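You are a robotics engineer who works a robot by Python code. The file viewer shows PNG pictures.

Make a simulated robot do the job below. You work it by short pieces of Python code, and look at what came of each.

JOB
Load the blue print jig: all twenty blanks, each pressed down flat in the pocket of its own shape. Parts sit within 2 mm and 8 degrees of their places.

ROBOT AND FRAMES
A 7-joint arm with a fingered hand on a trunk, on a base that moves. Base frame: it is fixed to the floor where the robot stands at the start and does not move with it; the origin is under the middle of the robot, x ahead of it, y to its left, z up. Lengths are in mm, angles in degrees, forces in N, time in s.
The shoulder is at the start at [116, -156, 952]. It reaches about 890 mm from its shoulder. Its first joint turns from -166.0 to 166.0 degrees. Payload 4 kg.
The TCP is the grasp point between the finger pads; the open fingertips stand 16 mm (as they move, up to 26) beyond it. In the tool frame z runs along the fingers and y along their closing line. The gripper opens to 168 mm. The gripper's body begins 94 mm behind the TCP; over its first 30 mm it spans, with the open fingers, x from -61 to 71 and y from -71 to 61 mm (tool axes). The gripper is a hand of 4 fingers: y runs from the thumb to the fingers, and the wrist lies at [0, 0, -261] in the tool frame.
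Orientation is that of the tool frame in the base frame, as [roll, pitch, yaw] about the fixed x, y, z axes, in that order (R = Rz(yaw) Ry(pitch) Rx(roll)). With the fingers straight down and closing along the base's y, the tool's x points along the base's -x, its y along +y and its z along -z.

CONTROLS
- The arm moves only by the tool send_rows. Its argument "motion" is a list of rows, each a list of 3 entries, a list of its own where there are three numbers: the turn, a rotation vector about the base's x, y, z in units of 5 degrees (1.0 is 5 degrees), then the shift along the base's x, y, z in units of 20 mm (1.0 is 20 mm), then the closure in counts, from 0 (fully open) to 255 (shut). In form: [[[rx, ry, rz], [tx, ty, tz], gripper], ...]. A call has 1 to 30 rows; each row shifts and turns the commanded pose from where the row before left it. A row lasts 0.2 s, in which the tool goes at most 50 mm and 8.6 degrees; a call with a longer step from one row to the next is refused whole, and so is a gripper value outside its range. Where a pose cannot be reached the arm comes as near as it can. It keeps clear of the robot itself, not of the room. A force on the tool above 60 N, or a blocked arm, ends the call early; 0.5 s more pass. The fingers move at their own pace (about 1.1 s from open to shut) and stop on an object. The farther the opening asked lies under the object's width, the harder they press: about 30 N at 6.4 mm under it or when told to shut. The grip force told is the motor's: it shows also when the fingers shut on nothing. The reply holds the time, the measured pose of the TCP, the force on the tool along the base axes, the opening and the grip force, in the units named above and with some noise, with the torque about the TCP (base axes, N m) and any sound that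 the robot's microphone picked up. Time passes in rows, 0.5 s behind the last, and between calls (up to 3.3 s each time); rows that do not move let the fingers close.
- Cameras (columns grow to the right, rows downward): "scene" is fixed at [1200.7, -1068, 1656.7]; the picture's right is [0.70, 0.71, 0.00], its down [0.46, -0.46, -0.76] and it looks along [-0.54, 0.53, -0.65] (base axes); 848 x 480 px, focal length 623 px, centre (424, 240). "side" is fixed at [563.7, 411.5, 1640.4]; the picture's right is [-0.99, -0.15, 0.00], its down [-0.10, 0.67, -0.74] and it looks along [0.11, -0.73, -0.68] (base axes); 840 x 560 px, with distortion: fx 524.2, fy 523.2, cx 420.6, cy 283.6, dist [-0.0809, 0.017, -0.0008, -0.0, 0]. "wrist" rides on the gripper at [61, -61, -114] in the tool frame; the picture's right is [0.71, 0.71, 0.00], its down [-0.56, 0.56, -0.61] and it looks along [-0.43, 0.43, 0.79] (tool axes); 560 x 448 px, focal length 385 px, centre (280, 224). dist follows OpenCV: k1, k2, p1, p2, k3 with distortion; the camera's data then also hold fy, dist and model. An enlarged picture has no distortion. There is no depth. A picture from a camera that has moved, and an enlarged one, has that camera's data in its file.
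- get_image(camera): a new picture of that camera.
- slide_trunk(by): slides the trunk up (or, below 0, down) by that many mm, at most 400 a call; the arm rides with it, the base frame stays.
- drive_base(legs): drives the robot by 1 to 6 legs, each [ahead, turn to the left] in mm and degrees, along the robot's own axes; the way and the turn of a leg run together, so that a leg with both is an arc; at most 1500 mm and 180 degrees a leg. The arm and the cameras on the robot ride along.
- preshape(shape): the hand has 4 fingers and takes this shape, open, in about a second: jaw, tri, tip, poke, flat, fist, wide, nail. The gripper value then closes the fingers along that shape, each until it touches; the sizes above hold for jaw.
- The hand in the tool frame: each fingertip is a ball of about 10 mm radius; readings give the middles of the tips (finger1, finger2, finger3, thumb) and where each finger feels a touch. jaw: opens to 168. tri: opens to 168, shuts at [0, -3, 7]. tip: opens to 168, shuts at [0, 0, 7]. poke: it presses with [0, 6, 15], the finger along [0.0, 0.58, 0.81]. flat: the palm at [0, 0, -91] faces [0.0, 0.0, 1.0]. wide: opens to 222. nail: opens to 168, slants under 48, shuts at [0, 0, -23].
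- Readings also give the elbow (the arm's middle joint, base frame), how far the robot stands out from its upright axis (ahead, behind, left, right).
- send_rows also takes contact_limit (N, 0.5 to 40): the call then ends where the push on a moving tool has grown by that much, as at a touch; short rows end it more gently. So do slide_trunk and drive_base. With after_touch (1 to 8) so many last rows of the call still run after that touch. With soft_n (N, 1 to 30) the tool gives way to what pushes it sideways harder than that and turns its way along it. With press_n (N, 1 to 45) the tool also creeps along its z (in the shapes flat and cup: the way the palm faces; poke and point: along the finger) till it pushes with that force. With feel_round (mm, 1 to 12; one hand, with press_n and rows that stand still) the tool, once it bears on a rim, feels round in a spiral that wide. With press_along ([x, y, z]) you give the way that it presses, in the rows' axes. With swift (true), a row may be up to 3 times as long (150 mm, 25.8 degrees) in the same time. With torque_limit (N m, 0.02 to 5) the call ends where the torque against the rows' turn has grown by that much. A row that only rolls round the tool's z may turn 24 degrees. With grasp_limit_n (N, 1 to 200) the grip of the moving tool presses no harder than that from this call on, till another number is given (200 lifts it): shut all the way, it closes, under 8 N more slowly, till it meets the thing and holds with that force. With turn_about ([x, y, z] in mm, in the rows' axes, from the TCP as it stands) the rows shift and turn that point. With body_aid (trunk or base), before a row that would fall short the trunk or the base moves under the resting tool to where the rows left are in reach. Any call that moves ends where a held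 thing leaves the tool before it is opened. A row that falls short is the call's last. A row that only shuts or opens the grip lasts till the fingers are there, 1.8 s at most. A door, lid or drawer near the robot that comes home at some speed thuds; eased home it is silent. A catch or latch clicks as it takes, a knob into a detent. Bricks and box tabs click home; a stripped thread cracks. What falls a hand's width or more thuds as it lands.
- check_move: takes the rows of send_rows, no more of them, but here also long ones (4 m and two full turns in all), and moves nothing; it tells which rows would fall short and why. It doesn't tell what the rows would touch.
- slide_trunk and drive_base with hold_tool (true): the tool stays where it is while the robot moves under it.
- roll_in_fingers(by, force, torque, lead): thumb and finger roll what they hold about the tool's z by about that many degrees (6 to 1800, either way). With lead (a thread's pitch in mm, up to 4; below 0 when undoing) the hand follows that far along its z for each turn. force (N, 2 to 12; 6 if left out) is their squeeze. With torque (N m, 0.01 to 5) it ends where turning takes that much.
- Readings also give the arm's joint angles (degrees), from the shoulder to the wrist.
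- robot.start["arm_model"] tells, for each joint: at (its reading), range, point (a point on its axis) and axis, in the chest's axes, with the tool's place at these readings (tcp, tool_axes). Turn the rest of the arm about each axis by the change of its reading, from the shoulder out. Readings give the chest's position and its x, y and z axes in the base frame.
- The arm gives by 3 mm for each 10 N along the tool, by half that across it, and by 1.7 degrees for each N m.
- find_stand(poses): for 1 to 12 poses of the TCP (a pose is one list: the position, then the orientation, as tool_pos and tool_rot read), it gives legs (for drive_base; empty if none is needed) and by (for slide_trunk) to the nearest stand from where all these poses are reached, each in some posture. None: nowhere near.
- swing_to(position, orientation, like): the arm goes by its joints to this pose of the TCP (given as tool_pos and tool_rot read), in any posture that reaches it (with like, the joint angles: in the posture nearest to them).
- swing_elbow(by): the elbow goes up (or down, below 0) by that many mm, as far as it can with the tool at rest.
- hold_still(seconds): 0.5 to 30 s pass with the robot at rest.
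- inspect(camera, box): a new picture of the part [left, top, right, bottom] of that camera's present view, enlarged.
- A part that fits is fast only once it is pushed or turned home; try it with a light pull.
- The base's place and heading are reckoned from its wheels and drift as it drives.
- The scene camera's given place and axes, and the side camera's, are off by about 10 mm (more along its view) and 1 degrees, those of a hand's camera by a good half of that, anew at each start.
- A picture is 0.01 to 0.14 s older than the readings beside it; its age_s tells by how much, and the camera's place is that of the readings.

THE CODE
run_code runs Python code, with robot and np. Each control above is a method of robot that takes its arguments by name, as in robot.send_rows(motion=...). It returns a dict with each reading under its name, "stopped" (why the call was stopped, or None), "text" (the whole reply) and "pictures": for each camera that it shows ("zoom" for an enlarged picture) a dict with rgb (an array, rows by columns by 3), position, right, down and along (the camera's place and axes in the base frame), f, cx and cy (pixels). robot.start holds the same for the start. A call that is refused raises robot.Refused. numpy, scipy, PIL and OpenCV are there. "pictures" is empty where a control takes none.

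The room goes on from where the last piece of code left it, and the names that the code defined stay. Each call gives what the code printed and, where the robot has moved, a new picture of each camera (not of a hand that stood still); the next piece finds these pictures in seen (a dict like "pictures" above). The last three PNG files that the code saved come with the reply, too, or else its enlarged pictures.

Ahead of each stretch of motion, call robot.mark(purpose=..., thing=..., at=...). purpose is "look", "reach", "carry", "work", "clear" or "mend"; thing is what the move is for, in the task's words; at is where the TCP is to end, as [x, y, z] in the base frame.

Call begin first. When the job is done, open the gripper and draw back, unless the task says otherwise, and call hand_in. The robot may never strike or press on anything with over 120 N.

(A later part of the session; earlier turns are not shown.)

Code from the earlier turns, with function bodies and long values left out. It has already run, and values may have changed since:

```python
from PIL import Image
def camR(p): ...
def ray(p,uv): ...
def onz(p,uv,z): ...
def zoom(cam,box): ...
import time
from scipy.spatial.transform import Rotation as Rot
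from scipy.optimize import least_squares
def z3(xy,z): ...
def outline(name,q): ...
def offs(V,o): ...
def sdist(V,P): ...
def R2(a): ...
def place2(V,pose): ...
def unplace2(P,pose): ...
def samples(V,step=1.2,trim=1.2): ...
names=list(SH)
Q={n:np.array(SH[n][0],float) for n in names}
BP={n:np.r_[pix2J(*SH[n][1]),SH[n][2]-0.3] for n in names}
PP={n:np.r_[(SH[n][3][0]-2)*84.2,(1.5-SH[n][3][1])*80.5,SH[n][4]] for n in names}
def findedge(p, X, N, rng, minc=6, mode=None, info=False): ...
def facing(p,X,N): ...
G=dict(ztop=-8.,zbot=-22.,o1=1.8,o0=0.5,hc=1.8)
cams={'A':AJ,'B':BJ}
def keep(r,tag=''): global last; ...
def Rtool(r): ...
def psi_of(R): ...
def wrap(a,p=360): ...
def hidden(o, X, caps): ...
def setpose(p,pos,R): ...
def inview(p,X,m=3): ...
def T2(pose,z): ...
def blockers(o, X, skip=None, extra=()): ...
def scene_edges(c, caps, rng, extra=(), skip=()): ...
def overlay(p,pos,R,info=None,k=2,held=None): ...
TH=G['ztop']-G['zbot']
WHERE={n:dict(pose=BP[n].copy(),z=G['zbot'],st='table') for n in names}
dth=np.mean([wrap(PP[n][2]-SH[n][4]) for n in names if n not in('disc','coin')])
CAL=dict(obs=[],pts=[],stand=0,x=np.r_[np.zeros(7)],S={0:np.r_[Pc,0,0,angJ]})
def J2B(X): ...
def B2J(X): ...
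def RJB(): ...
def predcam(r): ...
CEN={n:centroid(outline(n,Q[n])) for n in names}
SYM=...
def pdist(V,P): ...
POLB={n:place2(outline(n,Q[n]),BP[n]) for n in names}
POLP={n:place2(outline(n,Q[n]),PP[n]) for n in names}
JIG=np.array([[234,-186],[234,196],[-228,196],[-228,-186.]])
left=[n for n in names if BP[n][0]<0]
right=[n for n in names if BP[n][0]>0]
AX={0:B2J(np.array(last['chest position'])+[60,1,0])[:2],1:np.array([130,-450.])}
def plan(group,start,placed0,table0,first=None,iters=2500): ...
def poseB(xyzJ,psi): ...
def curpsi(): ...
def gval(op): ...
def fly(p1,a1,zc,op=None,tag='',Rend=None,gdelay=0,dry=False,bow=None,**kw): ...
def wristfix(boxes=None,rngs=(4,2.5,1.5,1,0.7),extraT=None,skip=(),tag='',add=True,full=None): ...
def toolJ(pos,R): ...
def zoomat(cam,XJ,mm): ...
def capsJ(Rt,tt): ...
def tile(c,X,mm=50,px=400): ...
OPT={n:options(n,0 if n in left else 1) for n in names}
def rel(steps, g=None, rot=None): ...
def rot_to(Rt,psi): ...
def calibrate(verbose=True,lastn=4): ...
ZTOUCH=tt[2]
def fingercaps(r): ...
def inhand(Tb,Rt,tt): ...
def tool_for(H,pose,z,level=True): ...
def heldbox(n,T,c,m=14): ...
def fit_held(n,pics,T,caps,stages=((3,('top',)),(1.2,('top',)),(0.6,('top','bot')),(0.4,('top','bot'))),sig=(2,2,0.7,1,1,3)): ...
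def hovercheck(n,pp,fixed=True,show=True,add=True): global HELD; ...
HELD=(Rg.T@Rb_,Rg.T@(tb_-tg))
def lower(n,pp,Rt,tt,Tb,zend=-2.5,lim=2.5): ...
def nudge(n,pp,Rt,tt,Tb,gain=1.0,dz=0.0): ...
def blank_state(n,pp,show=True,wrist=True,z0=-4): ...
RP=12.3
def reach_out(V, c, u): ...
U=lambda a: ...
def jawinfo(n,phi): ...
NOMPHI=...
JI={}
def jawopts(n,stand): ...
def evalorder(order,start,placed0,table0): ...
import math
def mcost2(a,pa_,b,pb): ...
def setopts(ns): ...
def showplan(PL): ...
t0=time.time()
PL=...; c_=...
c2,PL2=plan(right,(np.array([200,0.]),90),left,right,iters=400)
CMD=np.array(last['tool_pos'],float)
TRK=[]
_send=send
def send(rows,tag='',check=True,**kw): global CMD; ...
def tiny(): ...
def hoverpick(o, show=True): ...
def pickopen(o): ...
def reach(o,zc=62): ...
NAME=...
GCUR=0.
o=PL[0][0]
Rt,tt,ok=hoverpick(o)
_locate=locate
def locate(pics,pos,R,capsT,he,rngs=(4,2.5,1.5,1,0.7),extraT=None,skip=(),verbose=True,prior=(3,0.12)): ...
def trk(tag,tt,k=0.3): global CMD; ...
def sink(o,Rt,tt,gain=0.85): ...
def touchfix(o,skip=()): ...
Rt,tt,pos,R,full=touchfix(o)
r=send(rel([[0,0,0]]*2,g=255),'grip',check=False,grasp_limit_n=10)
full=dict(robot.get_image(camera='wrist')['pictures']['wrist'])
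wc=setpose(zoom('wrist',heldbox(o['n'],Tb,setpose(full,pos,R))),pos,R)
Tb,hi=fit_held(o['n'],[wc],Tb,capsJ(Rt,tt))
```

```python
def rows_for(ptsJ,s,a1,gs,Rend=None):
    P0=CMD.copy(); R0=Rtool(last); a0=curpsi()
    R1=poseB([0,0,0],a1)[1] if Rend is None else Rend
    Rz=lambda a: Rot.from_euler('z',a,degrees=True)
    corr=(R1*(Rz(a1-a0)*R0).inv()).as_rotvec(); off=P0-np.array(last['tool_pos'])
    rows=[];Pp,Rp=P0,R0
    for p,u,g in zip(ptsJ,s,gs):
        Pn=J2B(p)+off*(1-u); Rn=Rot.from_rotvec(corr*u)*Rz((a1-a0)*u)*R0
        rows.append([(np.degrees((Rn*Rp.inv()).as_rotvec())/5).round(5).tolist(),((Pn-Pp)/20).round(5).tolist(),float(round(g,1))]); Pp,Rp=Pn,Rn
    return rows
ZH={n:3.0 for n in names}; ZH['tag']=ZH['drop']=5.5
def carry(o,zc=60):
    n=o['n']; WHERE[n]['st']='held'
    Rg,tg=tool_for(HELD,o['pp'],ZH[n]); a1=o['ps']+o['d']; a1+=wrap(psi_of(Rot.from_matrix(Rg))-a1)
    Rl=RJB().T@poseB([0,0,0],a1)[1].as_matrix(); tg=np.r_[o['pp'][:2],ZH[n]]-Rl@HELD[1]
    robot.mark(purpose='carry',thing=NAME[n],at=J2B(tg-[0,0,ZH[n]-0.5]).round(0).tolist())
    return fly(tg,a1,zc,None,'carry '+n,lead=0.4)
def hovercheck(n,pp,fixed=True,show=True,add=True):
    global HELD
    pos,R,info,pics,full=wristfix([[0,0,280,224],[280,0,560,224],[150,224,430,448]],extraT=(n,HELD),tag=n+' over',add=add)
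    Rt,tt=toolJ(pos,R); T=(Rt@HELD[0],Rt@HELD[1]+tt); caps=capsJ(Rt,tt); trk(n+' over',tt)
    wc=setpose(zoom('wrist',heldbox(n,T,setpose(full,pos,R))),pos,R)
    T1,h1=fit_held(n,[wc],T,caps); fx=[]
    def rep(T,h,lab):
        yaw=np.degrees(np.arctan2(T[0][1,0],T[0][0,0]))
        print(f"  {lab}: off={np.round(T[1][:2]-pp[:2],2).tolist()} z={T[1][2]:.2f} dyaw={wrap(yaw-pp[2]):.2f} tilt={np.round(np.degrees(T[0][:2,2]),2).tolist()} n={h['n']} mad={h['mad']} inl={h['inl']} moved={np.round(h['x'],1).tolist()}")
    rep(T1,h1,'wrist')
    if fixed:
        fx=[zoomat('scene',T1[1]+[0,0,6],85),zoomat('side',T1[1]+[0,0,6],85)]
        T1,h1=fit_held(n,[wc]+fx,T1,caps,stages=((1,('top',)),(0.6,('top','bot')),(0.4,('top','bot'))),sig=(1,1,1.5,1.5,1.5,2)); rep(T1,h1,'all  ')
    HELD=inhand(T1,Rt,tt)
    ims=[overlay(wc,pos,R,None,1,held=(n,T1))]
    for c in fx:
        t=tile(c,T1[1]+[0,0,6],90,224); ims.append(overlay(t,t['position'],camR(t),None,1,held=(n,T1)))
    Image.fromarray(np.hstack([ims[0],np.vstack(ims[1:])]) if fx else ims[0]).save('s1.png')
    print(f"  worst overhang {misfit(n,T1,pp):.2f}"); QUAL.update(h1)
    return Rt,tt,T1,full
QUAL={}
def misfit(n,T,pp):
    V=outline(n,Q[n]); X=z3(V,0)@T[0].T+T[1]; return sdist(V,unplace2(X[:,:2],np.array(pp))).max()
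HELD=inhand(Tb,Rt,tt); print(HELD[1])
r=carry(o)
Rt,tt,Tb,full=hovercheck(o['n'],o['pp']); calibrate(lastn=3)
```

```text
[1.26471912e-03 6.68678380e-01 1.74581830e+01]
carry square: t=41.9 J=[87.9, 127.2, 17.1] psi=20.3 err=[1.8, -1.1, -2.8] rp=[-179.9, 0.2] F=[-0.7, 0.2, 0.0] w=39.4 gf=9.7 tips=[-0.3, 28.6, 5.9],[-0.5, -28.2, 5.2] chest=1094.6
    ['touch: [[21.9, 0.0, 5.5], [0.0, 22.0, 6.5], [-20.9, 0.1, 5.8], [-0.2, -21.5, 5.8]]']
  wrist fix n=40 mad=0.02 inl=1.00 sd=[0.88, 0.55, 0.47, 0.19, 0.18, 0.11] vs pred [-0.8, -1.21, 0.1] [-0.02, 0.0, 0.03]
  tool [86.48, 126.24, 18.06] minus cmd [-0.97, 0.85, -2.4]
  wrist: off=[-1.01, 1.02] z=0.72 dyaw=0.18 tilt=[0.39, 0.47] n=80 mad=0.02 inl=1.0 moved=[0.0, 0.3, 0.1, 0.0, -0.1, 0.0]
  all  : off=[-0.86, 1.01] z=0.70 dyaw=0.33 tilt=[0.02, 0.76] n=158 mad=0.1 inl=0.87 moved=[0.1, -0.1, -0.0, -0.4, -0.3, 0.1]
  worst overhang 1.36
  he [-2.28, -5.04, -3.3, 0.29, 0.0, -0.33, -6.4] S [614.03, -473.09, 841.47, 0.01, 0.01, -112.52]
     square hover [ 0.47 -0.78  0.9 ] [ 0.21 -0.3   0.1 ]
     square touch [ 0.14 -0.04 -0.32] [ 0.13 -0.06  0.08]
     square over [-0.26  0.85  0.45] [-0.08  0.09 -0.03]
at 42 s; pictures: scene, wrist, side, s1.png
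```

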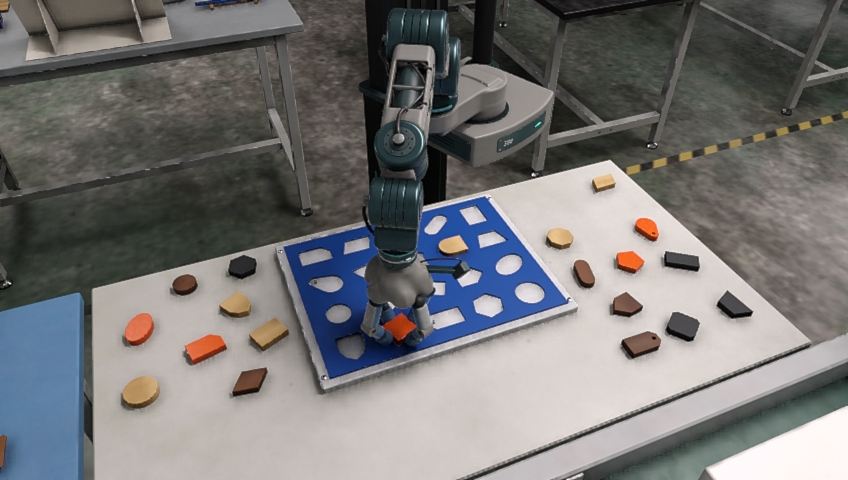

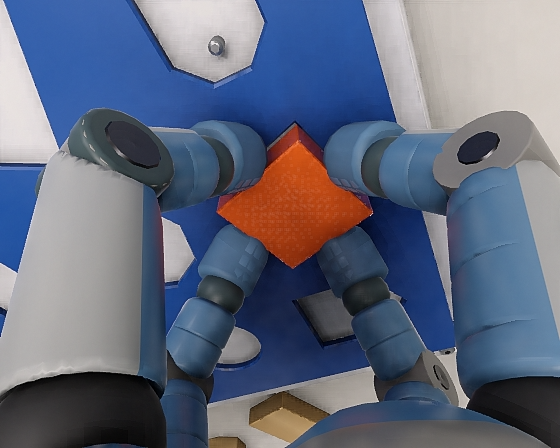

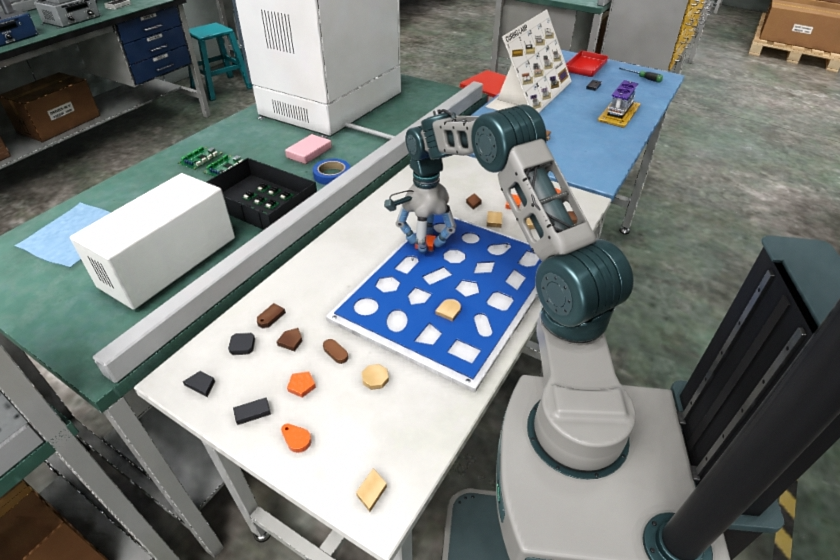

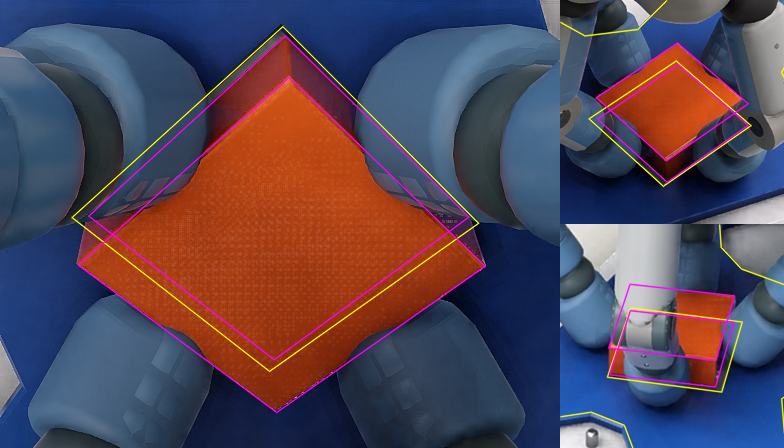

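```python
# pocket depth and plate outline from the first mosaics
dd_=[]
for cn,c in cams.items():
    for n in names:
        V=outline(n,Q[n]); S,N=samples(offs(V,G['o0']),1.5,3); Pw=place2(S,PP[n]); Nw=z3(N@R2(PP[n][2]).T,0); f=facing(c,z3(Pw,0),Nw); sel=f<-0.5
        if sel.sum()<3: continue
        uv,ok,st=findedge(c,z3(Pw[sel],-4.4),Nw[sel],1.2,4,mode=[-.7,0,.7])
        D=ray(c,uv[ok]); o_=c['position']; t=((z3(Pw[sel][ok],0)-o_)*Nw[sel][ok]).sum(1)/(D*Nw[sel][ok]).sum(1); dd_+=list(o_[2]+t*D[:,2])
    print(cn,np.percentile(dd_,[25,50,75])); 
DEP=-np.median(dd_)
PLATE=np.array([3.,5.,dth,443.,337.])
def plateV(x): return place2(outline('rect',x[3:5]),x[:3])
for rng in(4,2,1):
    E=[]
    for c in cams.values():
        S,N=samples(plateV(PLATE),4,12); Nw=z3(N,0); f=facing(c,z3(S,0),Nw); sel=f<-0.1
        uv,ok,st=findedge(c,z3(S[sel],0),Nw[sel],rng,10,mode=[1,0,0]); E.append(onz(c,uv[ok],0)[:,:2])
    E=np.vstack(E); s=least_squares(lambda x: sdist(plateV(x),E),PLATE,loss='cauchy',f_scale=0.3); PLATE=s.x
print(PLATE,np.median(np.abs(s.fun)),DEP)
_scene_edges=scene_edges
def scene_edges(c,caps,rng,extra=(),skip=()):
    X0,N0,U0,K0=_scene_edges(c,caps,rng,extra,skip); XS=[X0];NS=[N0];US=[U0];K=list(K0); o=np.array(c['position']); cand=[]
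    S,N=samples(plateV(PLATE),2.5,12); Nw=z3(N,0); f=facing(c,z3(S,0),Nw)
    cand.append(('plate:top',z3(S[f<-0.05],0),Nw[f<-0.05],[1,0,0],8))
    if rng<=1.5:
        cand.append(('plate:foot',z3(S[f>0.1],-DEP),Nw[f>0.1],[.7,0,-.7],5))
        for n in names:
            if WHERE[n]['st']=='placed' or not inview(c,np.r_[PP[n][:2],0][None],-150)[0]: continue
            S,N=samples(offs(outline(n,Q[n]),G['o0']),2,4); Pw=z3(place2(S,PP[n]),-DEP); Nw=z3(N@R2(PP[n][2]).T,0); sel=facing(c,Pw,Nw)<-0.1
            if sel.any():
                up=Pw[sel]+(o-Pw[sel])*(DEP/(o[2]+DEP)); vis=sdist(outline(n,Q[n]),unplace2(up[:,:2],PP[n]))<0.5
                cand.append((n+'_floor',Pw[sel][vis],Nw[sel][vis],[-.7,0,.7],4))
    for kind,X,N,mode,mc in cand:
        if len(X)<2: continue
        m=inview(c,X,8)
        if m.sum()<2: continue
        X,N=X[m],N[m]; m=~hidden(o,X,caps)&~blockers(o,X,None,extra)
        if m.sum()<2: continue
        X,N=X[m],N[m]; uv,ok,st=findedge(c,X,N,rng,mc,mode)
        XS.append(X[ok]);NS.append(N[ok]);US.append(uv[ok]);K+=[kind]*int(ok.sum())
    return np.vstack(XS),np.vstack(NS),np.vstack(US),np.array(K)
def nudge(n,pp,Rt,tt,Tb,gain=0.9,zto=0.6):
    yaw=np.degrees(np.arctan2(Tb[0][1,0],Tb[0][0,0])); dy=wrap(pp[2]-yaw); dy=dy if abs(dy)>0.3 and n not in('disc','coin') else 0
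    d=(pp[:2]-Tb[1][:2])*gain; dz=min(0,zto-Tb[1][2])
    print('  nudge',np.round(d,2),round(dz,2),round(dy,2))
    robot.mark(purpose='carry',thing=NAME[n],at=J2B(tt+np.r_[d,dz]).round(0).tolist())
    return send(rel([[d[0]*.6,d[1]*.6,dz*.4],[d[0]*.4,d[1]*.4,dz*.6]],rot=([0,0,dy],[.6,.4])),'nudge '+n,check=False)
r=nudge(o['n'],o['pp'],Rt,tt,Tb)
Rt,tt,Tb,full=hovercheck(o['n'],o['pp'])
```

```text
A [-3.85980521 -3.79178705 -3.6967926 ]
B [-3.89435236 -3.82108996 -3.73071643]
[ 3.10482664e+00  5.22114547e+00 -1.65090910e-01  4.41740017e+02
  3.36016900e+02] 0.017299103052451414 3.821089958828111
  nudge [ 0.77 -0.91] -0.1 -0.33
nudge square: t=42.4 J=[88.3, 124.9, 19.1] psi=19.8 err=[-0.7, 0.4, 2.2] rp=[-179.8, 0.2] F=[0.0, -0.4, -0.6] w=39.4 gf=10.6 tips=[-0.3, 28.6, 5.9],[-0.5, -28.2, 5.2] chest=1094.6
    ['touch: [[22.3, -0.1, 6.5], [0.5, 22.3, 6.3], [-20.3, -0.1, 6.1], [-0.3, -21.0, 6.6]]']
  wrist fix n=116 mad=0.07 inl=0.96 sd=[0.38, 0.81, 0.46, 0.3, 0.09, 0.08] vs pred [-0.16, -0.25, -1.24] [-0.16, -0.08, 0.14]
  tool [87.87, 124.78, 18.78] minus cmd [0.2, 0.62, -0.73]
  wrist: off=[0.48, -0.51] z=1.29 dyaw=0.01 tilt=[0.53, 0.44] n=80 mad=0.03 inl=1.0 moved=[-0.0, -0.0, -0.1, 0.6, 0.3, 0.0]
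  all  : off=[0.06, -0.23] z=1.99 dyaw=0.05 tilt=[0.82, 0.04] n=162 mad=0.11 inl=0.98 moved=[-0.3, 0.4, 0.7, 0.5, 0.1, 0.0]
  worst overhang 0.26
at 42 s; pictures: scene, wrist, side, s1.png
```

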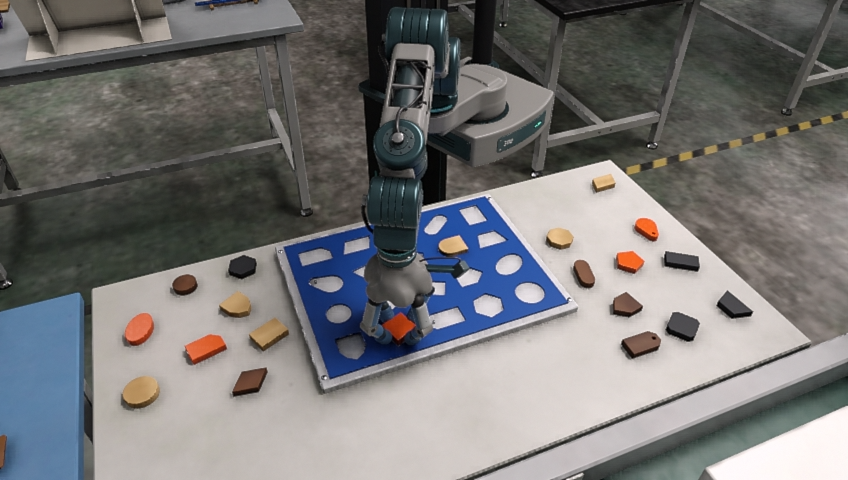

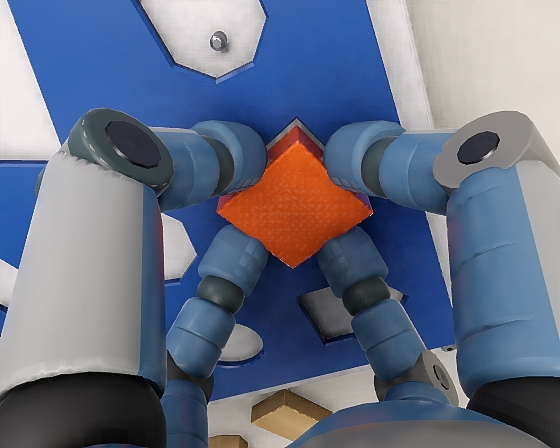

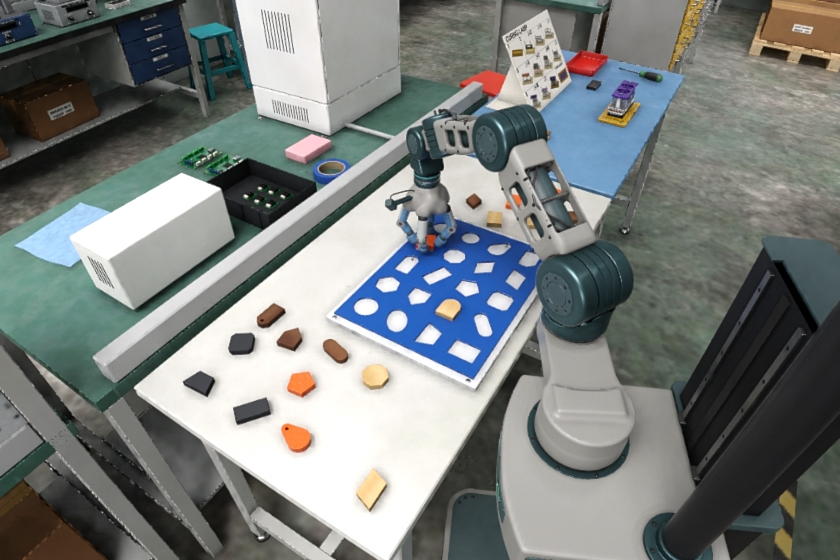

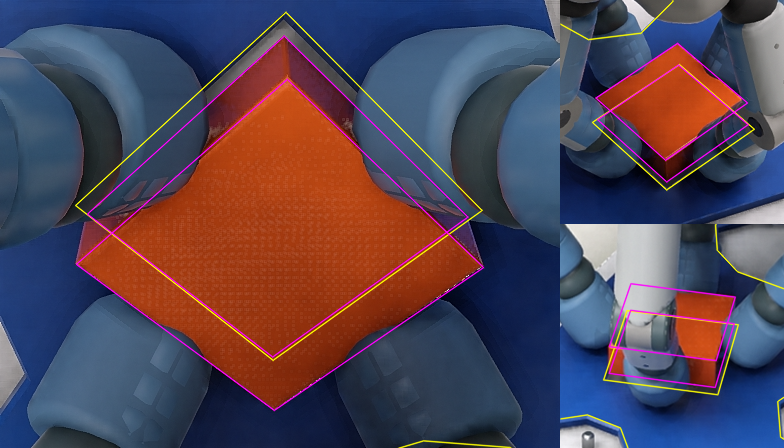

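```python
PRESS={}
def release_press(o,Tb,tt):
    n=o['n']; z=Tb[1][2]; g0=GCUR; g1=gval(o['w']+5.5); g2=gval(12)
    dz=-max(0,z-0.7); rows=[]
    robot.mark(purpose='carry',thing=NAME[n],at=J2B(tt+[0,0,dz]).round(0).tolist())
    if dz<-0.4: rows+=rel([[0,0,dz],[0,0,0]],g=g0)
    else: dz=0
    up=33.5-(tt[2]+dz); c=(o['pp'][:2]+R2(o['pp'][2])@CEN[n])-tt[:2]; c=c if np.linalg.norm(c)>3 else c*0
    rows+=rel([[0,0,0],[0,0,up*.25],[0,0,up*.5],[c[0]*.5,c[1]*.5,up*.25]],g=g1)+rel([[c[0]*.5,c[1]*.5,0]],g=g2)
    r=send(rows,'release '+n,check=False)
    WHERE[n]=dict(pose=np.array(o['pp']),z=8.9-TH,st='placed')
    robot.mark(purpose='work',thing=NAME[n],at=J2B(np.r_[tt[:2]+c,26.5]).round(0).tolist())
    r=send(rel([[0,0,-2.5],[0,0,-2.5]]+[[0,0,-1.5]]*6,g=g2),'press '+n,check=False,contact_limit=8)
    pos,R,info,pics,full=wristfix([[0,0,280,224],[280,0,560,224]],skip=(n,),tag=n+' press',add=False)
    Rt,t2=toolJ(pos,R); trk(n+' press',t2); PRESS[n]=(t2[2],B2J(r['tool_pos'])[2],r['force'][2]); tiny()
    return r
r=release_press(o,Tb,tt); print(r['fingertips'],PRESS)
def seat(n,show=False):
    pp=WHERE[n]['pose']; pics=[zoomat('scene',np.r_[pp[:2],5],85),zoomat('side',np.r_[pp[:2],5],85)]
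    pos,R=predcam(last); Rt,tt=toolJ(pos,R)
    T,h=fit_held(n,pics,T2(pp,8.9-TH),capsJ(Rt,tt),stages=((2.5,('top',)),(1.2,('top',)),(0.6,('top',)),(0.4,('top',))),sig=(1,1,8,6,6,2))
    yaw=np.degrees(np.arctan2(T[0][1,0],T[0][0,0])); top=T[1]+T[0][:,2]*TH; ns=[sum(len(e[1]) for e in h['E'] if e[4] is c) for c in pics]
    print(f"  seat {n}: off={np.round(top[:2]-PP[n][:2],2).tolist()} top={top[2]:.2f} dyaw={wrap(yaw-PP[n][2],SYM[n]):.2f} tilt={np.round(np.degrees(T[0][:2,2]),1).tolist()} n={ns} mad={h['mad']} inl={h['inl']}")
    tl=np.hstack([tile(c,np.r_[pp[:2],5],90,224)['rgb'] for c in pics])
    if min(ns)>25 and h['inl']>0.85 and abs(top[2]-8.9)<0.7: WHERE[n]['pose']=np.r_[top[:2],yaw]; WHERE[n]['meas']=True
    return T,h,tl
T,h,tl=seat('dee'); Image.fromarray(tl).save('s1.png')
```

```text
release square: t=46.4 J=[87.6, 124.6, 33.1] psi=19.7 err=[0.0, 0.8, -0.7] rp=[-179.8, 0.3] F=[-0.6, 0.2, -0.2] w=15.9 gf=9.7 tips=[0.1, 11.2, 3.1],[-0.5, -12.2, 4.0] chest=1094.6
press square: t=48.5 J=[88.8, 124.5, 26.4] psi=19.7 err=[-0.6, -1.1, 7.3] rp=[-179.8, 0.2] F=[-0.7, 0.3, 2.3] w=11.7 gf=0.1 tips=[0.3, 16.4, 6.2],[-0.2, -16.4, 6.7] chest=1095.0 STOP stopped in row 8: the force on the tool changed by as much as was asked; the commanded pose now lies on the row's line, as far along as the tool got
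    ['touch: [[15.8, 1.5, 18.2], [3.0, 16.0, 17.9], [-16.0, 1.4, 17.7], -]']
  wrist fix n=59 mad=0.02 inl=0.97 sd=[0.67, 1.51, 0.73, 0.53, 0.2, 0.27] vs pred [-0.04, -0.03, -0.53] [-0.24, -0.09, -0.04]
  tool [88.42, 124.13, 26.91] minus cmd [0.69, -0.22, 0.5]
[[14.5, -0.3, 8.0], [0.3, 16.4, 6.2], [-15.3, 0.2, 7.5], [-0.2, -16.4, 6.7]] {'square': (np.float64(26.907450343029055), np.float64(26.404801065454716), 2.3)}
  seat dee: off=[-0.21, -0.02] top=8.92 dyaw=-0.52 tilt=[0.3, -0.2] n=[113, 104] mad=0.04 inl=1.0
at 49 s; pictures: scene, wrist, side, s1.png
```

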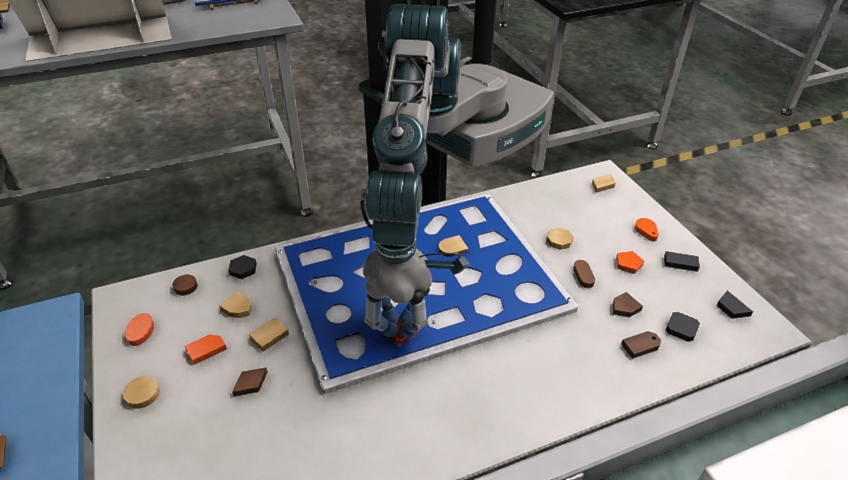

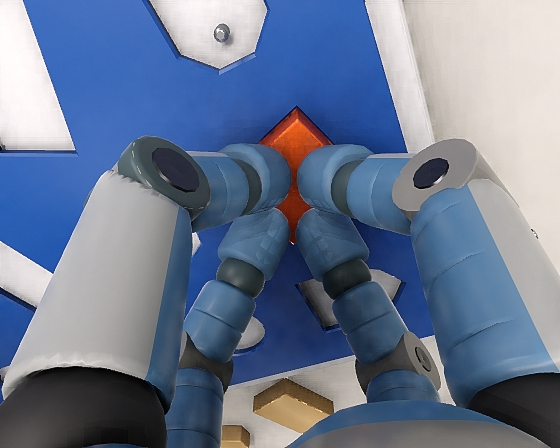

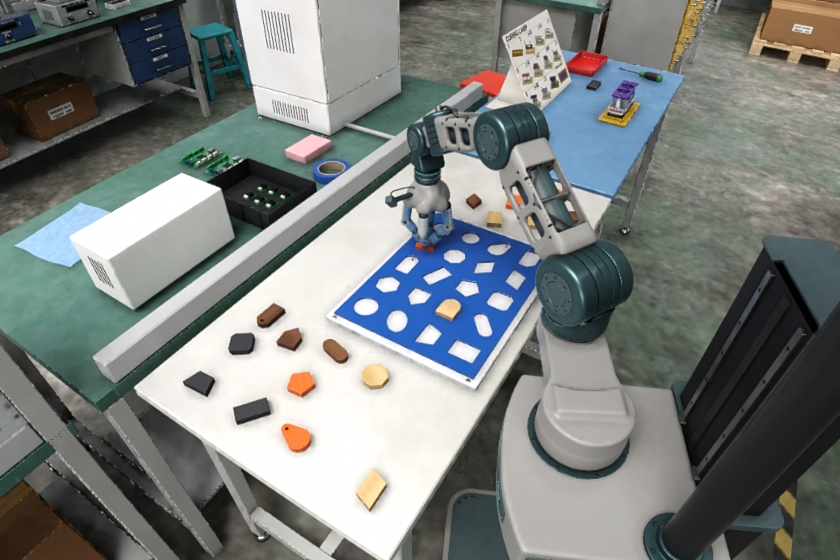

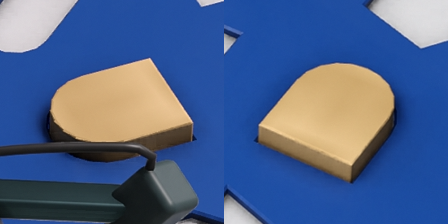

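```python
for n in names:
    if n not in('tag','drop'): ZH[n]=3.5
def release_press(o,Tb,tt):
    n=o['n']; z=Tb[1][2]; g0=GCUR; g1=gval(o['w']+5.5); g2=gval(17)
    dz=-max(0,z-0.8); rows=[]
    robot.mark(purpose='carry',thing=NAME[n],at=J2B(tt+[0,0,dz]).round(0).tolist())
    if dz<-0.4: rows+=rel([[0,0,dz*.6],[0,0,dz*.4]],g=g0)
    else: dz=0
    up=34.5-(tt[2]+dz); c=(o['pp'][:2]+R2(o['pp'][2])@CEN[n])-tt[:2]; c=c if np.linalg.norm(c)>3 else c*0
    rows+=rel([[0,0,0],[0,0,up*.25],[0,0,up*.45],[c[0]*.5,c[1]*.5,up*.25]],g=g1)+rel([[c[0]*.5,c[1]*.5,up*.05]],g=(g1+g2)/2)
    r=send(rows,'release '+n,check=False)
    assert not r['stopped']
    WHERE[n]=dict(pose=np.array(o['pp']),z=8.9-TH,st='placed')
    robot.mark(purpose='work',thing=NAME[n],at=J2B(np.r_[tt[:2]+c,26.5]).round(0).tolist())
    r=send(rel([[0,0,-1.5],[0,0,-2.5],[0,0,-2.5]]+[[0,0,-1.5]]*6,g=g2),'press '+n,check=False,contact_limit=8)
    PRESS[n]=(B2J(r['tool_pos'])[2],r['force'][2]); print('  pressed at',np.round(PRESS[n],1))
    return r
def grip(o,Rt,tt,pos,R,lim=10):
    global HELD
    n=o['n']; r=send(rel([[0,0,0]]*2,g=255),'grip '+n,check=False,grasp_limit_n=lim); print('  tips',r['fingertips'])
    full=dict(robot.get_image(camera='wrist')['pictures']['wrist'])
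    Tb=T2(WHERE[n]['pose'],G['zbot']); wc=setpose(zoom('wrist',heldbox(n,Tb,setpose(full,pos,R))),pos,R)
    Tb,hi=fit_held(n,[wc],Tb,capsJ(Rt,tt)); print('  in hand moved',np.round(hi['x'],1).tolist(),{k:v for k,v in hi.items() if k in('n','mad','inl')})
    Image.fromarray(overlay(wc,pos,R,None,1,held=(n,Tb))).save('s1.png'); HELD=inhand(Tb,Rt,tt)
    return r['grasp_force']>3 and hi['inl']>0.8 and hi['n']>25 and np.abs(hi['x'][3:5]).max()<3
PREV=['square']; SEATIMG=[]
def fetch(o):
    n=o['n']; r=reach(o); assert not r['stopped']
    SEATIMG.clear()
    for m in list(PREV):
        T,h,tl=seat(m); SEATIMG.append(tl)
        if WHERE[m].get('meas'): PREV.remove(m)
    if SEATIMG: Image.fromarray(np.vstack(SEATIMG[-2:])).save('s2.png')
    Rt,tt,ok=hoverpick(o); assert ok,'blank not as expected'
    return fetch2(o,Rt,tt)
def fetch2(o,Rt,tt):
    n=o['n']; r=sink(o,Rt,tt)
    Rt,tt,pos,R,full=touchfix(o); assert r['stopped'] and abs(tt[2]-ZTOUCH)<1.5,'touch height'
    assert grip(o,Rt,tt,pos,R),'grip'
    r=carry(o); assert not r['stopped']
    return hovercheck(n,o['pp'])
def finish(o,st,tol=0.7):
    n=o['n']; Rt,tt,Tb,full=st
    for i in range(3):
        assert QUAL['inl']>0.75 and QUAL['n']>50,'poor fit'
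        if misfit(n,Tb,o['pp'])<tol and Tb[1][2]<(2.6 if i==0 else 3.2): break
        nudge(n,o['pp'],Rt,tt,Tb,gain=0.85,zto=1.0)
        Rt,tt,Tb,full=hovercheck(n,o['pp'],add=False)
    else: assert misfit(n,Tb,o['pp'])<1.0,'not centred'
    release_press(o,Tb,tt); PREV.append(n)
o=PL[1][0]; st=fetch(o)
```

```text
reach house: t=52.1 J=[-315.4, 211.1, 16.1] psi=9.6 err=[0.6, 3.2, -0.2] rp=[-179.8, -0.1] F=[0.2, -0.6, 0.3] w=59.5 gf=0.0 tips=[0.6, 40.5, 7.2],[-0.4, -40.5, 7.5] chest=1095.0
  seat square: off=[-0.23, 0.3] top=8.87 dyaw=0.23 tilt=[-0.1, 0.3] n=[102, 70] mad=0.02 inl=0.99
  wrist fix n=242 mad=0.06 inl=0.86 sd=[0.59, 0.73, 0.45, 0.22, 0.21, 0.15] vs pred [1.09, -1.55, -0.95] [0.03, -0.36, 0.26]
  tool [-313.89, 210.21, 16.4] minus cmd [-0.73, -1.31, -0.1]
  house: 173 edge points, 1.00 agree; to go [0.7, 1.3] turn -0.4
sink house: t=54.3 J=[-313.5, 213.0, -4.4] psi=9.1 err=[0.3, -1.5, 2.7] rp=[-179.9, 0.0] F=[-0.9, -0.2, 0.3] w=59.6 gf=0.0 tips=[0.6, 40.5, 7.2],[-0.4, -40.5, 7.5] chest=1095.0 STOP stopped in row 8: the force on the tool changed by as much as was asked; the commanded pose now lies on the row's line, as far along as the tool got
    ['touch: [-, -, [-42.1, 0.8, 18.1], -]']
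  wrist fix n=148 mad=0.05 inl=1.00 sd=[0.56, 1.07, 0.58, 0.44, 0.18, 0.15] vs pred [-0.16, 0.01, 0.04] [-0.17, -0.44, -0.07]
  tool [-313.32, 212.94, -2.88] minus cmd [-0.57, 0.69, 1.51]
  off [-0.2  1.4]
grip house: t=55.6 J=[-313.5, 213.0, -4.1] psi=9.1 err=[-0.1, 0.0, 0.3] rp=[-180.0, 0.0] F=[-0.2, -0.6, 1.4] w=43.0 gf=10.1 tips=[0.1, 32.3, 6.9],[-0.5, -33.0, 5.9] chest=1095.0
    ['touch: [[19.0, 0.3, 7.4], [-2.3, 25.6, 6.9], [-23.4, 0.7, 8.3], [-0.2, -25.8, 5.8]]']
  tips [[25.6, -0.5, 7.3], [0.1, 32.3, 6.9], [-30.0, 0.1, 7.9], [-0.5, -33.0, 5.9]]
  in hand moved [0.1, -0.3, -0.1, -0.3, -0.9, -0.6] {'n': 64, 'mad': 0.05, 'inl': 1.0}
carry house: t=61.5 J=[-82.4, 45.8, 21.7] psi=180.1 err=[0.9, -1.3, 0.5] rp=[-179.8, 0.0] F=[0.2, 0.4, 0.5] w=43.1 gf=10.2 tips=[0.1, 32.3, 6.9],[0.5, -31.8, 6.2] chest=1096.4
    ['touch: [[18.7, -0.1, 7.0], [-2.2, 24.4, 6.9], [-22.8, 0.1, 6.5], [0.1, -25.7, 6.1]]']
  wrist fix n=122 mad=0.05 inl=0.99 sd=[0.48, 0.35, 0.4, 0.12, 0.12, 0.07] vs pred [0.64, -0.61, 0.09] [0.01, 0.03, -0.18]
  tool [-81.21, 45.0, 22.64] minus cmd [1.5, 1.08, 1.22]
  wrist: off=[1.29, 1.29] z=4.90 dyaw=-0.74 tilt=[-0.16, -0.1] n=66 mad=0.01 inl=1.0 moved=[0.3, -0.2, 0.2, -0.0, 0.5, -0.7]
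  all  : off=[1.05, 1.48] z=4.60 dyaw=-0.58 tilt=[-0.08, -0.33] n=131 mad=0.05 inl=1.0 moved=[0.2, -0.2, -0.3, -0.2, -0.1, 0.2]
  worst overhang 1.54
at 62 s; pictures: scene, wrist, side, s2.png, s1.png
```

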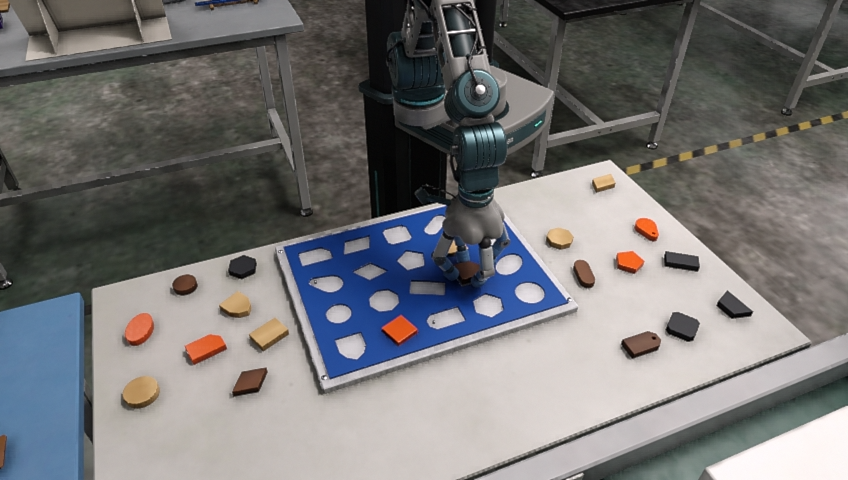

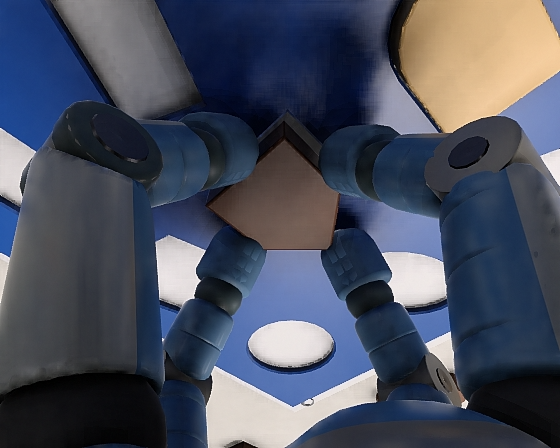

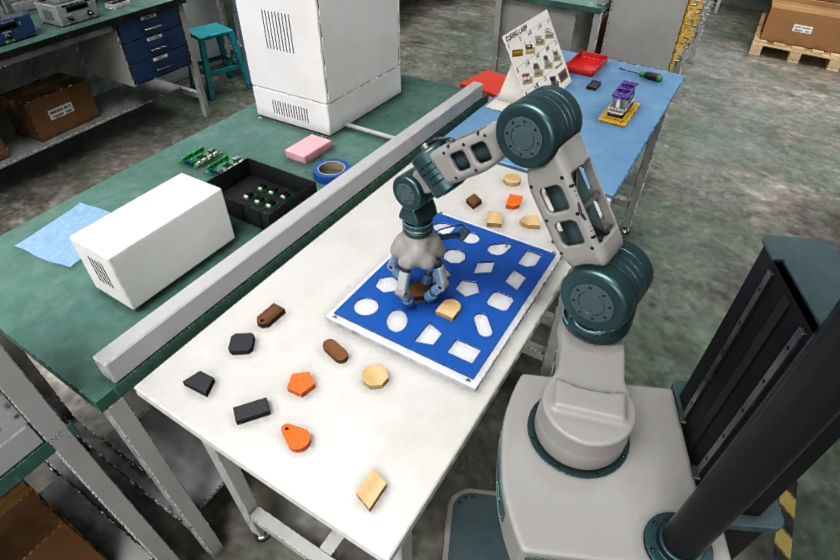

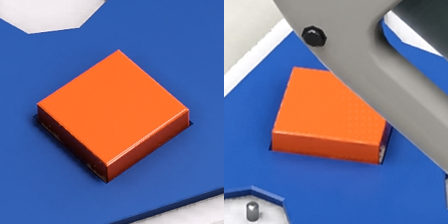

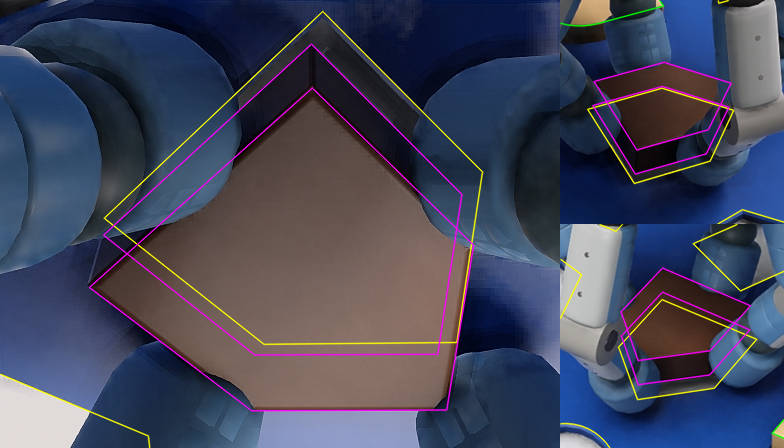

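```python
finish(o,st)
o=PL[2][0]; st=fetch(o)
```

```text
nudge [-0.9  -1.26] -3.6 0.58
nudge house: t=62.4 J=[-82.9, 44.3, 17.9] psi=180.5 err=[-0.4, -0.3, -0.2] rp=[-179.7, -0.1] F=[-0.7, -1.3, 0.0] w=43.1 gf=10.4 tips=[0.1, 32.3, 6.9],[0.5, -31.8, 6.2] chest=1096.4
    ['touch: [[19.0, -0.1, 6.6], [-1.4, 24.1, 6.9], [-23.1, -0.3, 7.5], [0.1, -25.7, 6.5]]']
  wrist fix n=106 mad=0.05 inl=0.99 sd=[0.53, 0.4, 0.43, 0.14, 0.14, 0.07] vs pred [-0.4, -0.05, -0.28] [0.07, 0.15, -0.07]
  tool [-83.06, 44.07, 18.64] minus cmd [0.1, 1.09, 0.48]
  wrist: off=[-0.74, 0.47] z=0.72 dyaw=-0.27 tilt=[-0.14, -0.15] n=66 mad=0.02 inl=1.0 moved=[-0.1, 0.1, 0.1, 0.1, 0.1, -0.2]
  all  : off=[-0.96, 0.61] z=0.47 dyaw=-0.15 tilt=[-0.14, -0.16] n=128 mad=0.04 inl=1.0 moved=[0.2, -0.1, -0.2, -0.0, 0.0, 0.1]
  worst overhang 1.16
  nudge [ 0.81 -0.52] 0 0
nudge house: t=63.3 J=[-82.3, 42.6, 18.4] psi=180.5 err=[-1.0, 0.7, 0.5] rp=[-179.7, 0.0] F=[-0.1, 0.4, -0.5] w=43.1 gf=10.2 tips=[0.1, 32.3, 6.9],[0.5, -31.8, 6.2] chest=1096.4
    ['touch: [[18.9, -0.3, 7.3], [-1.4, 25.3, 6.9], [-22.8, 0.2, 7.8], [-0.5, -26.1, 6.4]]']
  wrist fix n=116 mad=0.05 inl=0.97 sd=[0.57, 0.36, 0.39, 0.12, 0.15, 0.07] vs pred [0.77, -0.11, 0.04] [0.01, 0.16, -0.08]
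  tool [-81.32, 42.18, 19.43] minus cmd [0.99, -0.6, 1.12]
  wrist: off=[0.87, -1.31] z=1.35 dyaw=-0.26 tilt=[-0.16, -0.09] n=65 mad=0.02 inl=1.0 moved=[-0.1, 0.1, 0.1, 0.1, 0.0, -0.1]
  all  : off=[0.79, -1.3] z=1.33 dyaw=-0.23 tilt=[-0.19, 0.12] n=126 mad=0.05 inl=1.0 moved=[0.1, -0.0, -0.0, 0.2, 0.0, 0.0]
  worst overhang 1.40
  nudge [-0.67  1.11] -0.33 0
nudge house: t=64.2 J=[-84.1, 44.3, 19.1] psi=180.4 err=[1.0, 0.8, 1.0] rp=[-179.8, 0.0] F=[0.0, 0.8, -0.9] w=43.1 gf=10.1 tips=[0.1, 32.3, 6.9],[0.5, -31.8, 6.2] chest=1096.4
    ['touch: [[19.5, -0.2, 6.1], [-2.5, 25.2, 7.5], [-23.0, 0.1, 6.6], [0.0, -25.2, 5.9]]']
  wrist fix n=116 mad=0.05 inl=0.97 sd=[0.47, 0.35, 0.36, 0.12, 0.12, 0.07] vs pred [1.0, 0.02, 0.22] [0.01, 0.02, 0.01]
  tool [-82.7, 43.98, 20.16] minus cmd [-0.01, 0.26, 1.85]
  wrist: off=[-0.47, 0.45] z=2.12 dyaw=-0.28 tilt=[-0.3, 0.1] n=65 mad=0.01 inl=1.0 moved=[-0.1, 0.0, 0.1, -0.0, 0.1, -0.0]
  all  : off=[-0.52, 0.49] z=2.09 dyaw=-0.19 tilt=[-0.13, -0.12] n=129 mad=0.06 inl=1.0 moved=[0.1, -0.0, -0.0, -0.2, -0.2, 0.1]
  worst overhang 0.77
release house: t=66.7 J=[-78.6, 43.9, 34.4] psi=180.4 err=[-2.2, -0.0, 0.9] rp=[-179.9, 0.0] F=[-0.1, -0.4, 1.1] w=39.7 gf=4.8 tips=[0.2, 29.8, 6.8],[0.1, -28.7, 6.4] chest=1096.4
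press house: t=69.0 J=[-78.6, 45.7, 26.2] psi=180.4 err=[1.7, -0.7, 7.3] rp=[-179.8, 0.1] F=[-0.1, 0.4, 8.0] w=17.7 gf=0.1 tips=[0.3, 18.0, 6.3],[0.0, -17.9, 6.1] chest=1096.5 STOP stopped in row 9: the force on the tool changed by as much as was asked; the commanded pose now lies on the row's line, as far along as the tool got
    ['touch: [[17.2, 2.2, 17.2], [1.5, 19.1, 17.3], [-16.9, 1.4, 17.1], [1.0, -18.4, 18.2]]']
  pressed at [26.2  8. ]
reach stadium: t=71.7 J=[-294.1, 112.4, 12.9] psi=165.9 err=[-0.1, 0.1, -3.5] rp=[179.9, -0.2] F=[-2.1, 0.4, -1.2] w=76.5 gf=0.1 tips=[0.1, 46.6, 6.8],[0.5, -48.5, 7.1] chest=1095.6
  seat house: off=[-0.09, 0.51] top=8.73 dyaw=-0.13 tilt=[-0.0, 0.1] n=[68, 84] mad=0.02 inl=1.0
  wrist fix n=239 mad=0.09 inl=0.99 sd=[0.46, 0.38, 0.36, 0.1, 0.16, 0.13] vs pred [-0.06, -1.49, -1.54] [0.15, -0.01, -0.05]
  tool [-293.77, 110.76, 12.33] minus cmd [-0.21, -1.41, -4.17]
  stadium: 168 edge points, 0.99 agree; to go [0.2, 1.4] turn -0.5
sink stadium: t=74.5 J=[-294.5, 113.2, -4.1] psi=165.4 err=[-0.1, 0.6, 2.1] rp=[179.9, 0.0] F=[0.2, 0.1, 0.6] w=76.6 gf=0.1 tips=[0.1, 46.6, 6.8],[0.5, -48.5, 7.1] chest=1095.5 STOP stopped in row 11: the force on the tool changed by as much as was asked; the commanded pose now lies on the row's line, as far along as the tool got
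    ['touch: [-, -, [-50.5, -2.3, 18.7], -]']
  wrist fix n=147 mad=0.07 inl=0.98 sd=[0.43, 0.61, 0.53, 0.21, 0.17, 0.17] vs pred [0.68, -0.44, -0.58] [0.18, 0.08, 0.02]
  tool [-293.65, 112.65, -3.59] minus cmd [-0.21, -0.31, 0.48]
  off [-0.1  0.5]
grip stadium: t=75.8 J=[-294.5, 113.2, -3.7] psi=165.4 err=[0.0, 0.0, 0.4] rp=[179.9, 0.0] F=[-0.1, -0.1, 1.9] w=48.8 gf=0.1 tips=[0.2, 31.5, 6.6],[0.5, -30.4, 7.0] chest=1095.6
    ['touch: [[36.6, -2.1, 9.7], -, [-41.5, -1.3, 16.1], -]']
  tips [[42.3, -0.4, 6.8], [0.2, 31.5, 6.6], [-41.0, 0.2, 6.7], [0.5, -30.4, 7.0]]
  in hand moved [-0.0, 0.0, -0.2, -0.0, 0.4, 0.3] {'n': 88, 'mad': 0.06, 'inl': 1.0}
Traceback (most recent call last):
  File "code55", line 3, in <module>
    o=PL[2][0]; st=fetch(o)
                   ~~~~~^^^
  File "code54", line 36, in fetch
    return fetch2(o,Rt,tt)
  File "code54", line 40, in fetch2
    assert grip(o,Rt,tt,pos,R),'grip'
           ~~~~^^^^^^^^^^^^^^^
AssertionError: grip
at 76 s; pictures: scene, wrist, side, s2.png, s1.png
```

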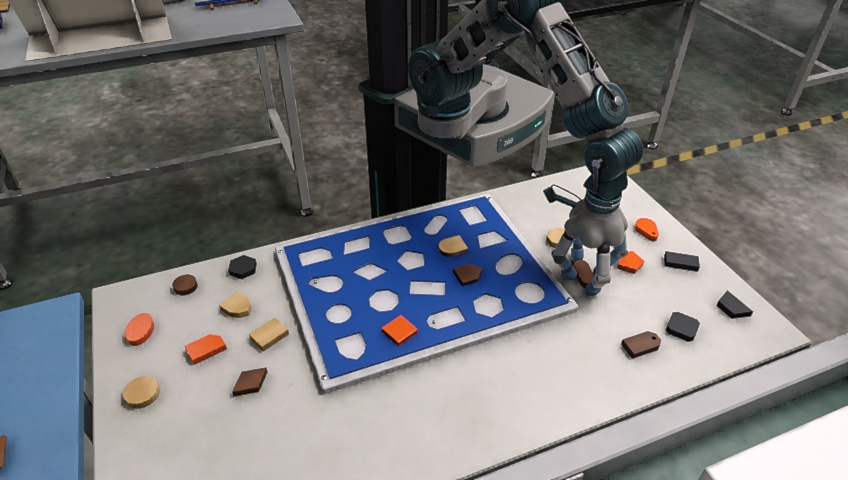

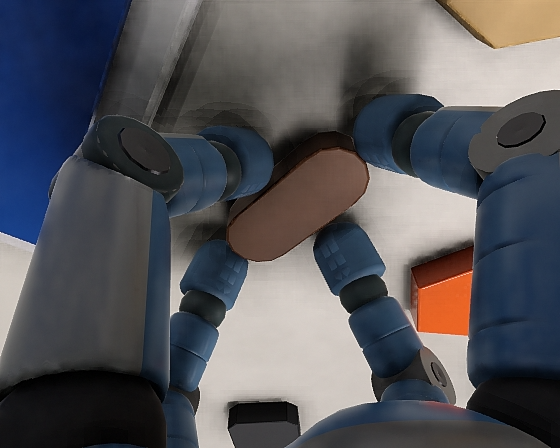

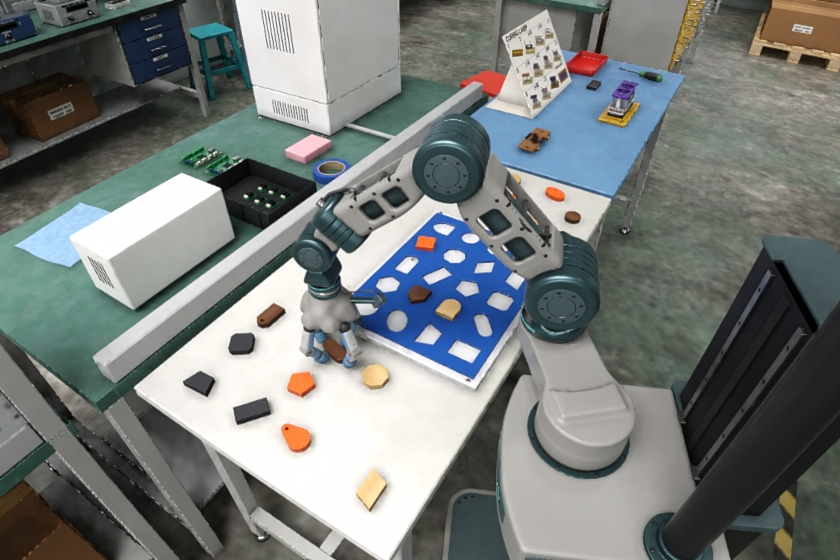

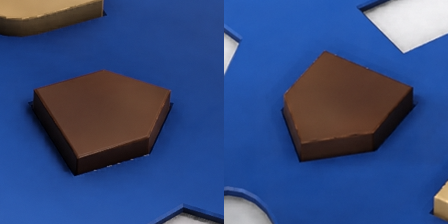

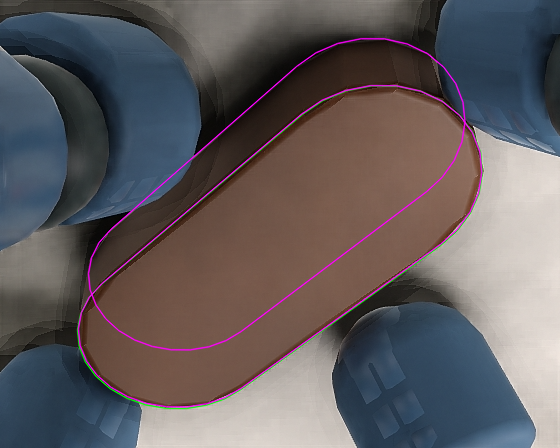

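```python
pos,R=CAL['obs'][-1]['pos'],CAL['obs'][-1]['R']; Rt,tt=toolJ(pos,R)
r=send(rel([[0,0,0]]*4,g=255),'grip on',check=False); print(r['fingertips'])
tiny()
```

```text
grip on: t=77.2 J=[-294.6, 113.2, -4.1] psi=165.4 err=[0.0, 0.1, -0.4] rp=[179.9, 0.0] F=[1.7, 1.3, 0.3] w=36.9 gf=9.9 tips=[0.4, 22.7, 5.6],[0.4, -19.8, 5.9] chest=1095.5
    ['touch: [[32.8, 0.4, 5.0], [0.0, 14.7, 5.9], [-32.0, 0.8, 6.6], [0.1, -12.4, 6.3]]']
[[40.2, -0.3, 5.6], [0.4, 22.7, 5.6], [-39.2, 0.7, 7.0], [0.4, -19.8, 5.9]]
at 77 s; pictures: scene, wrist, side
```

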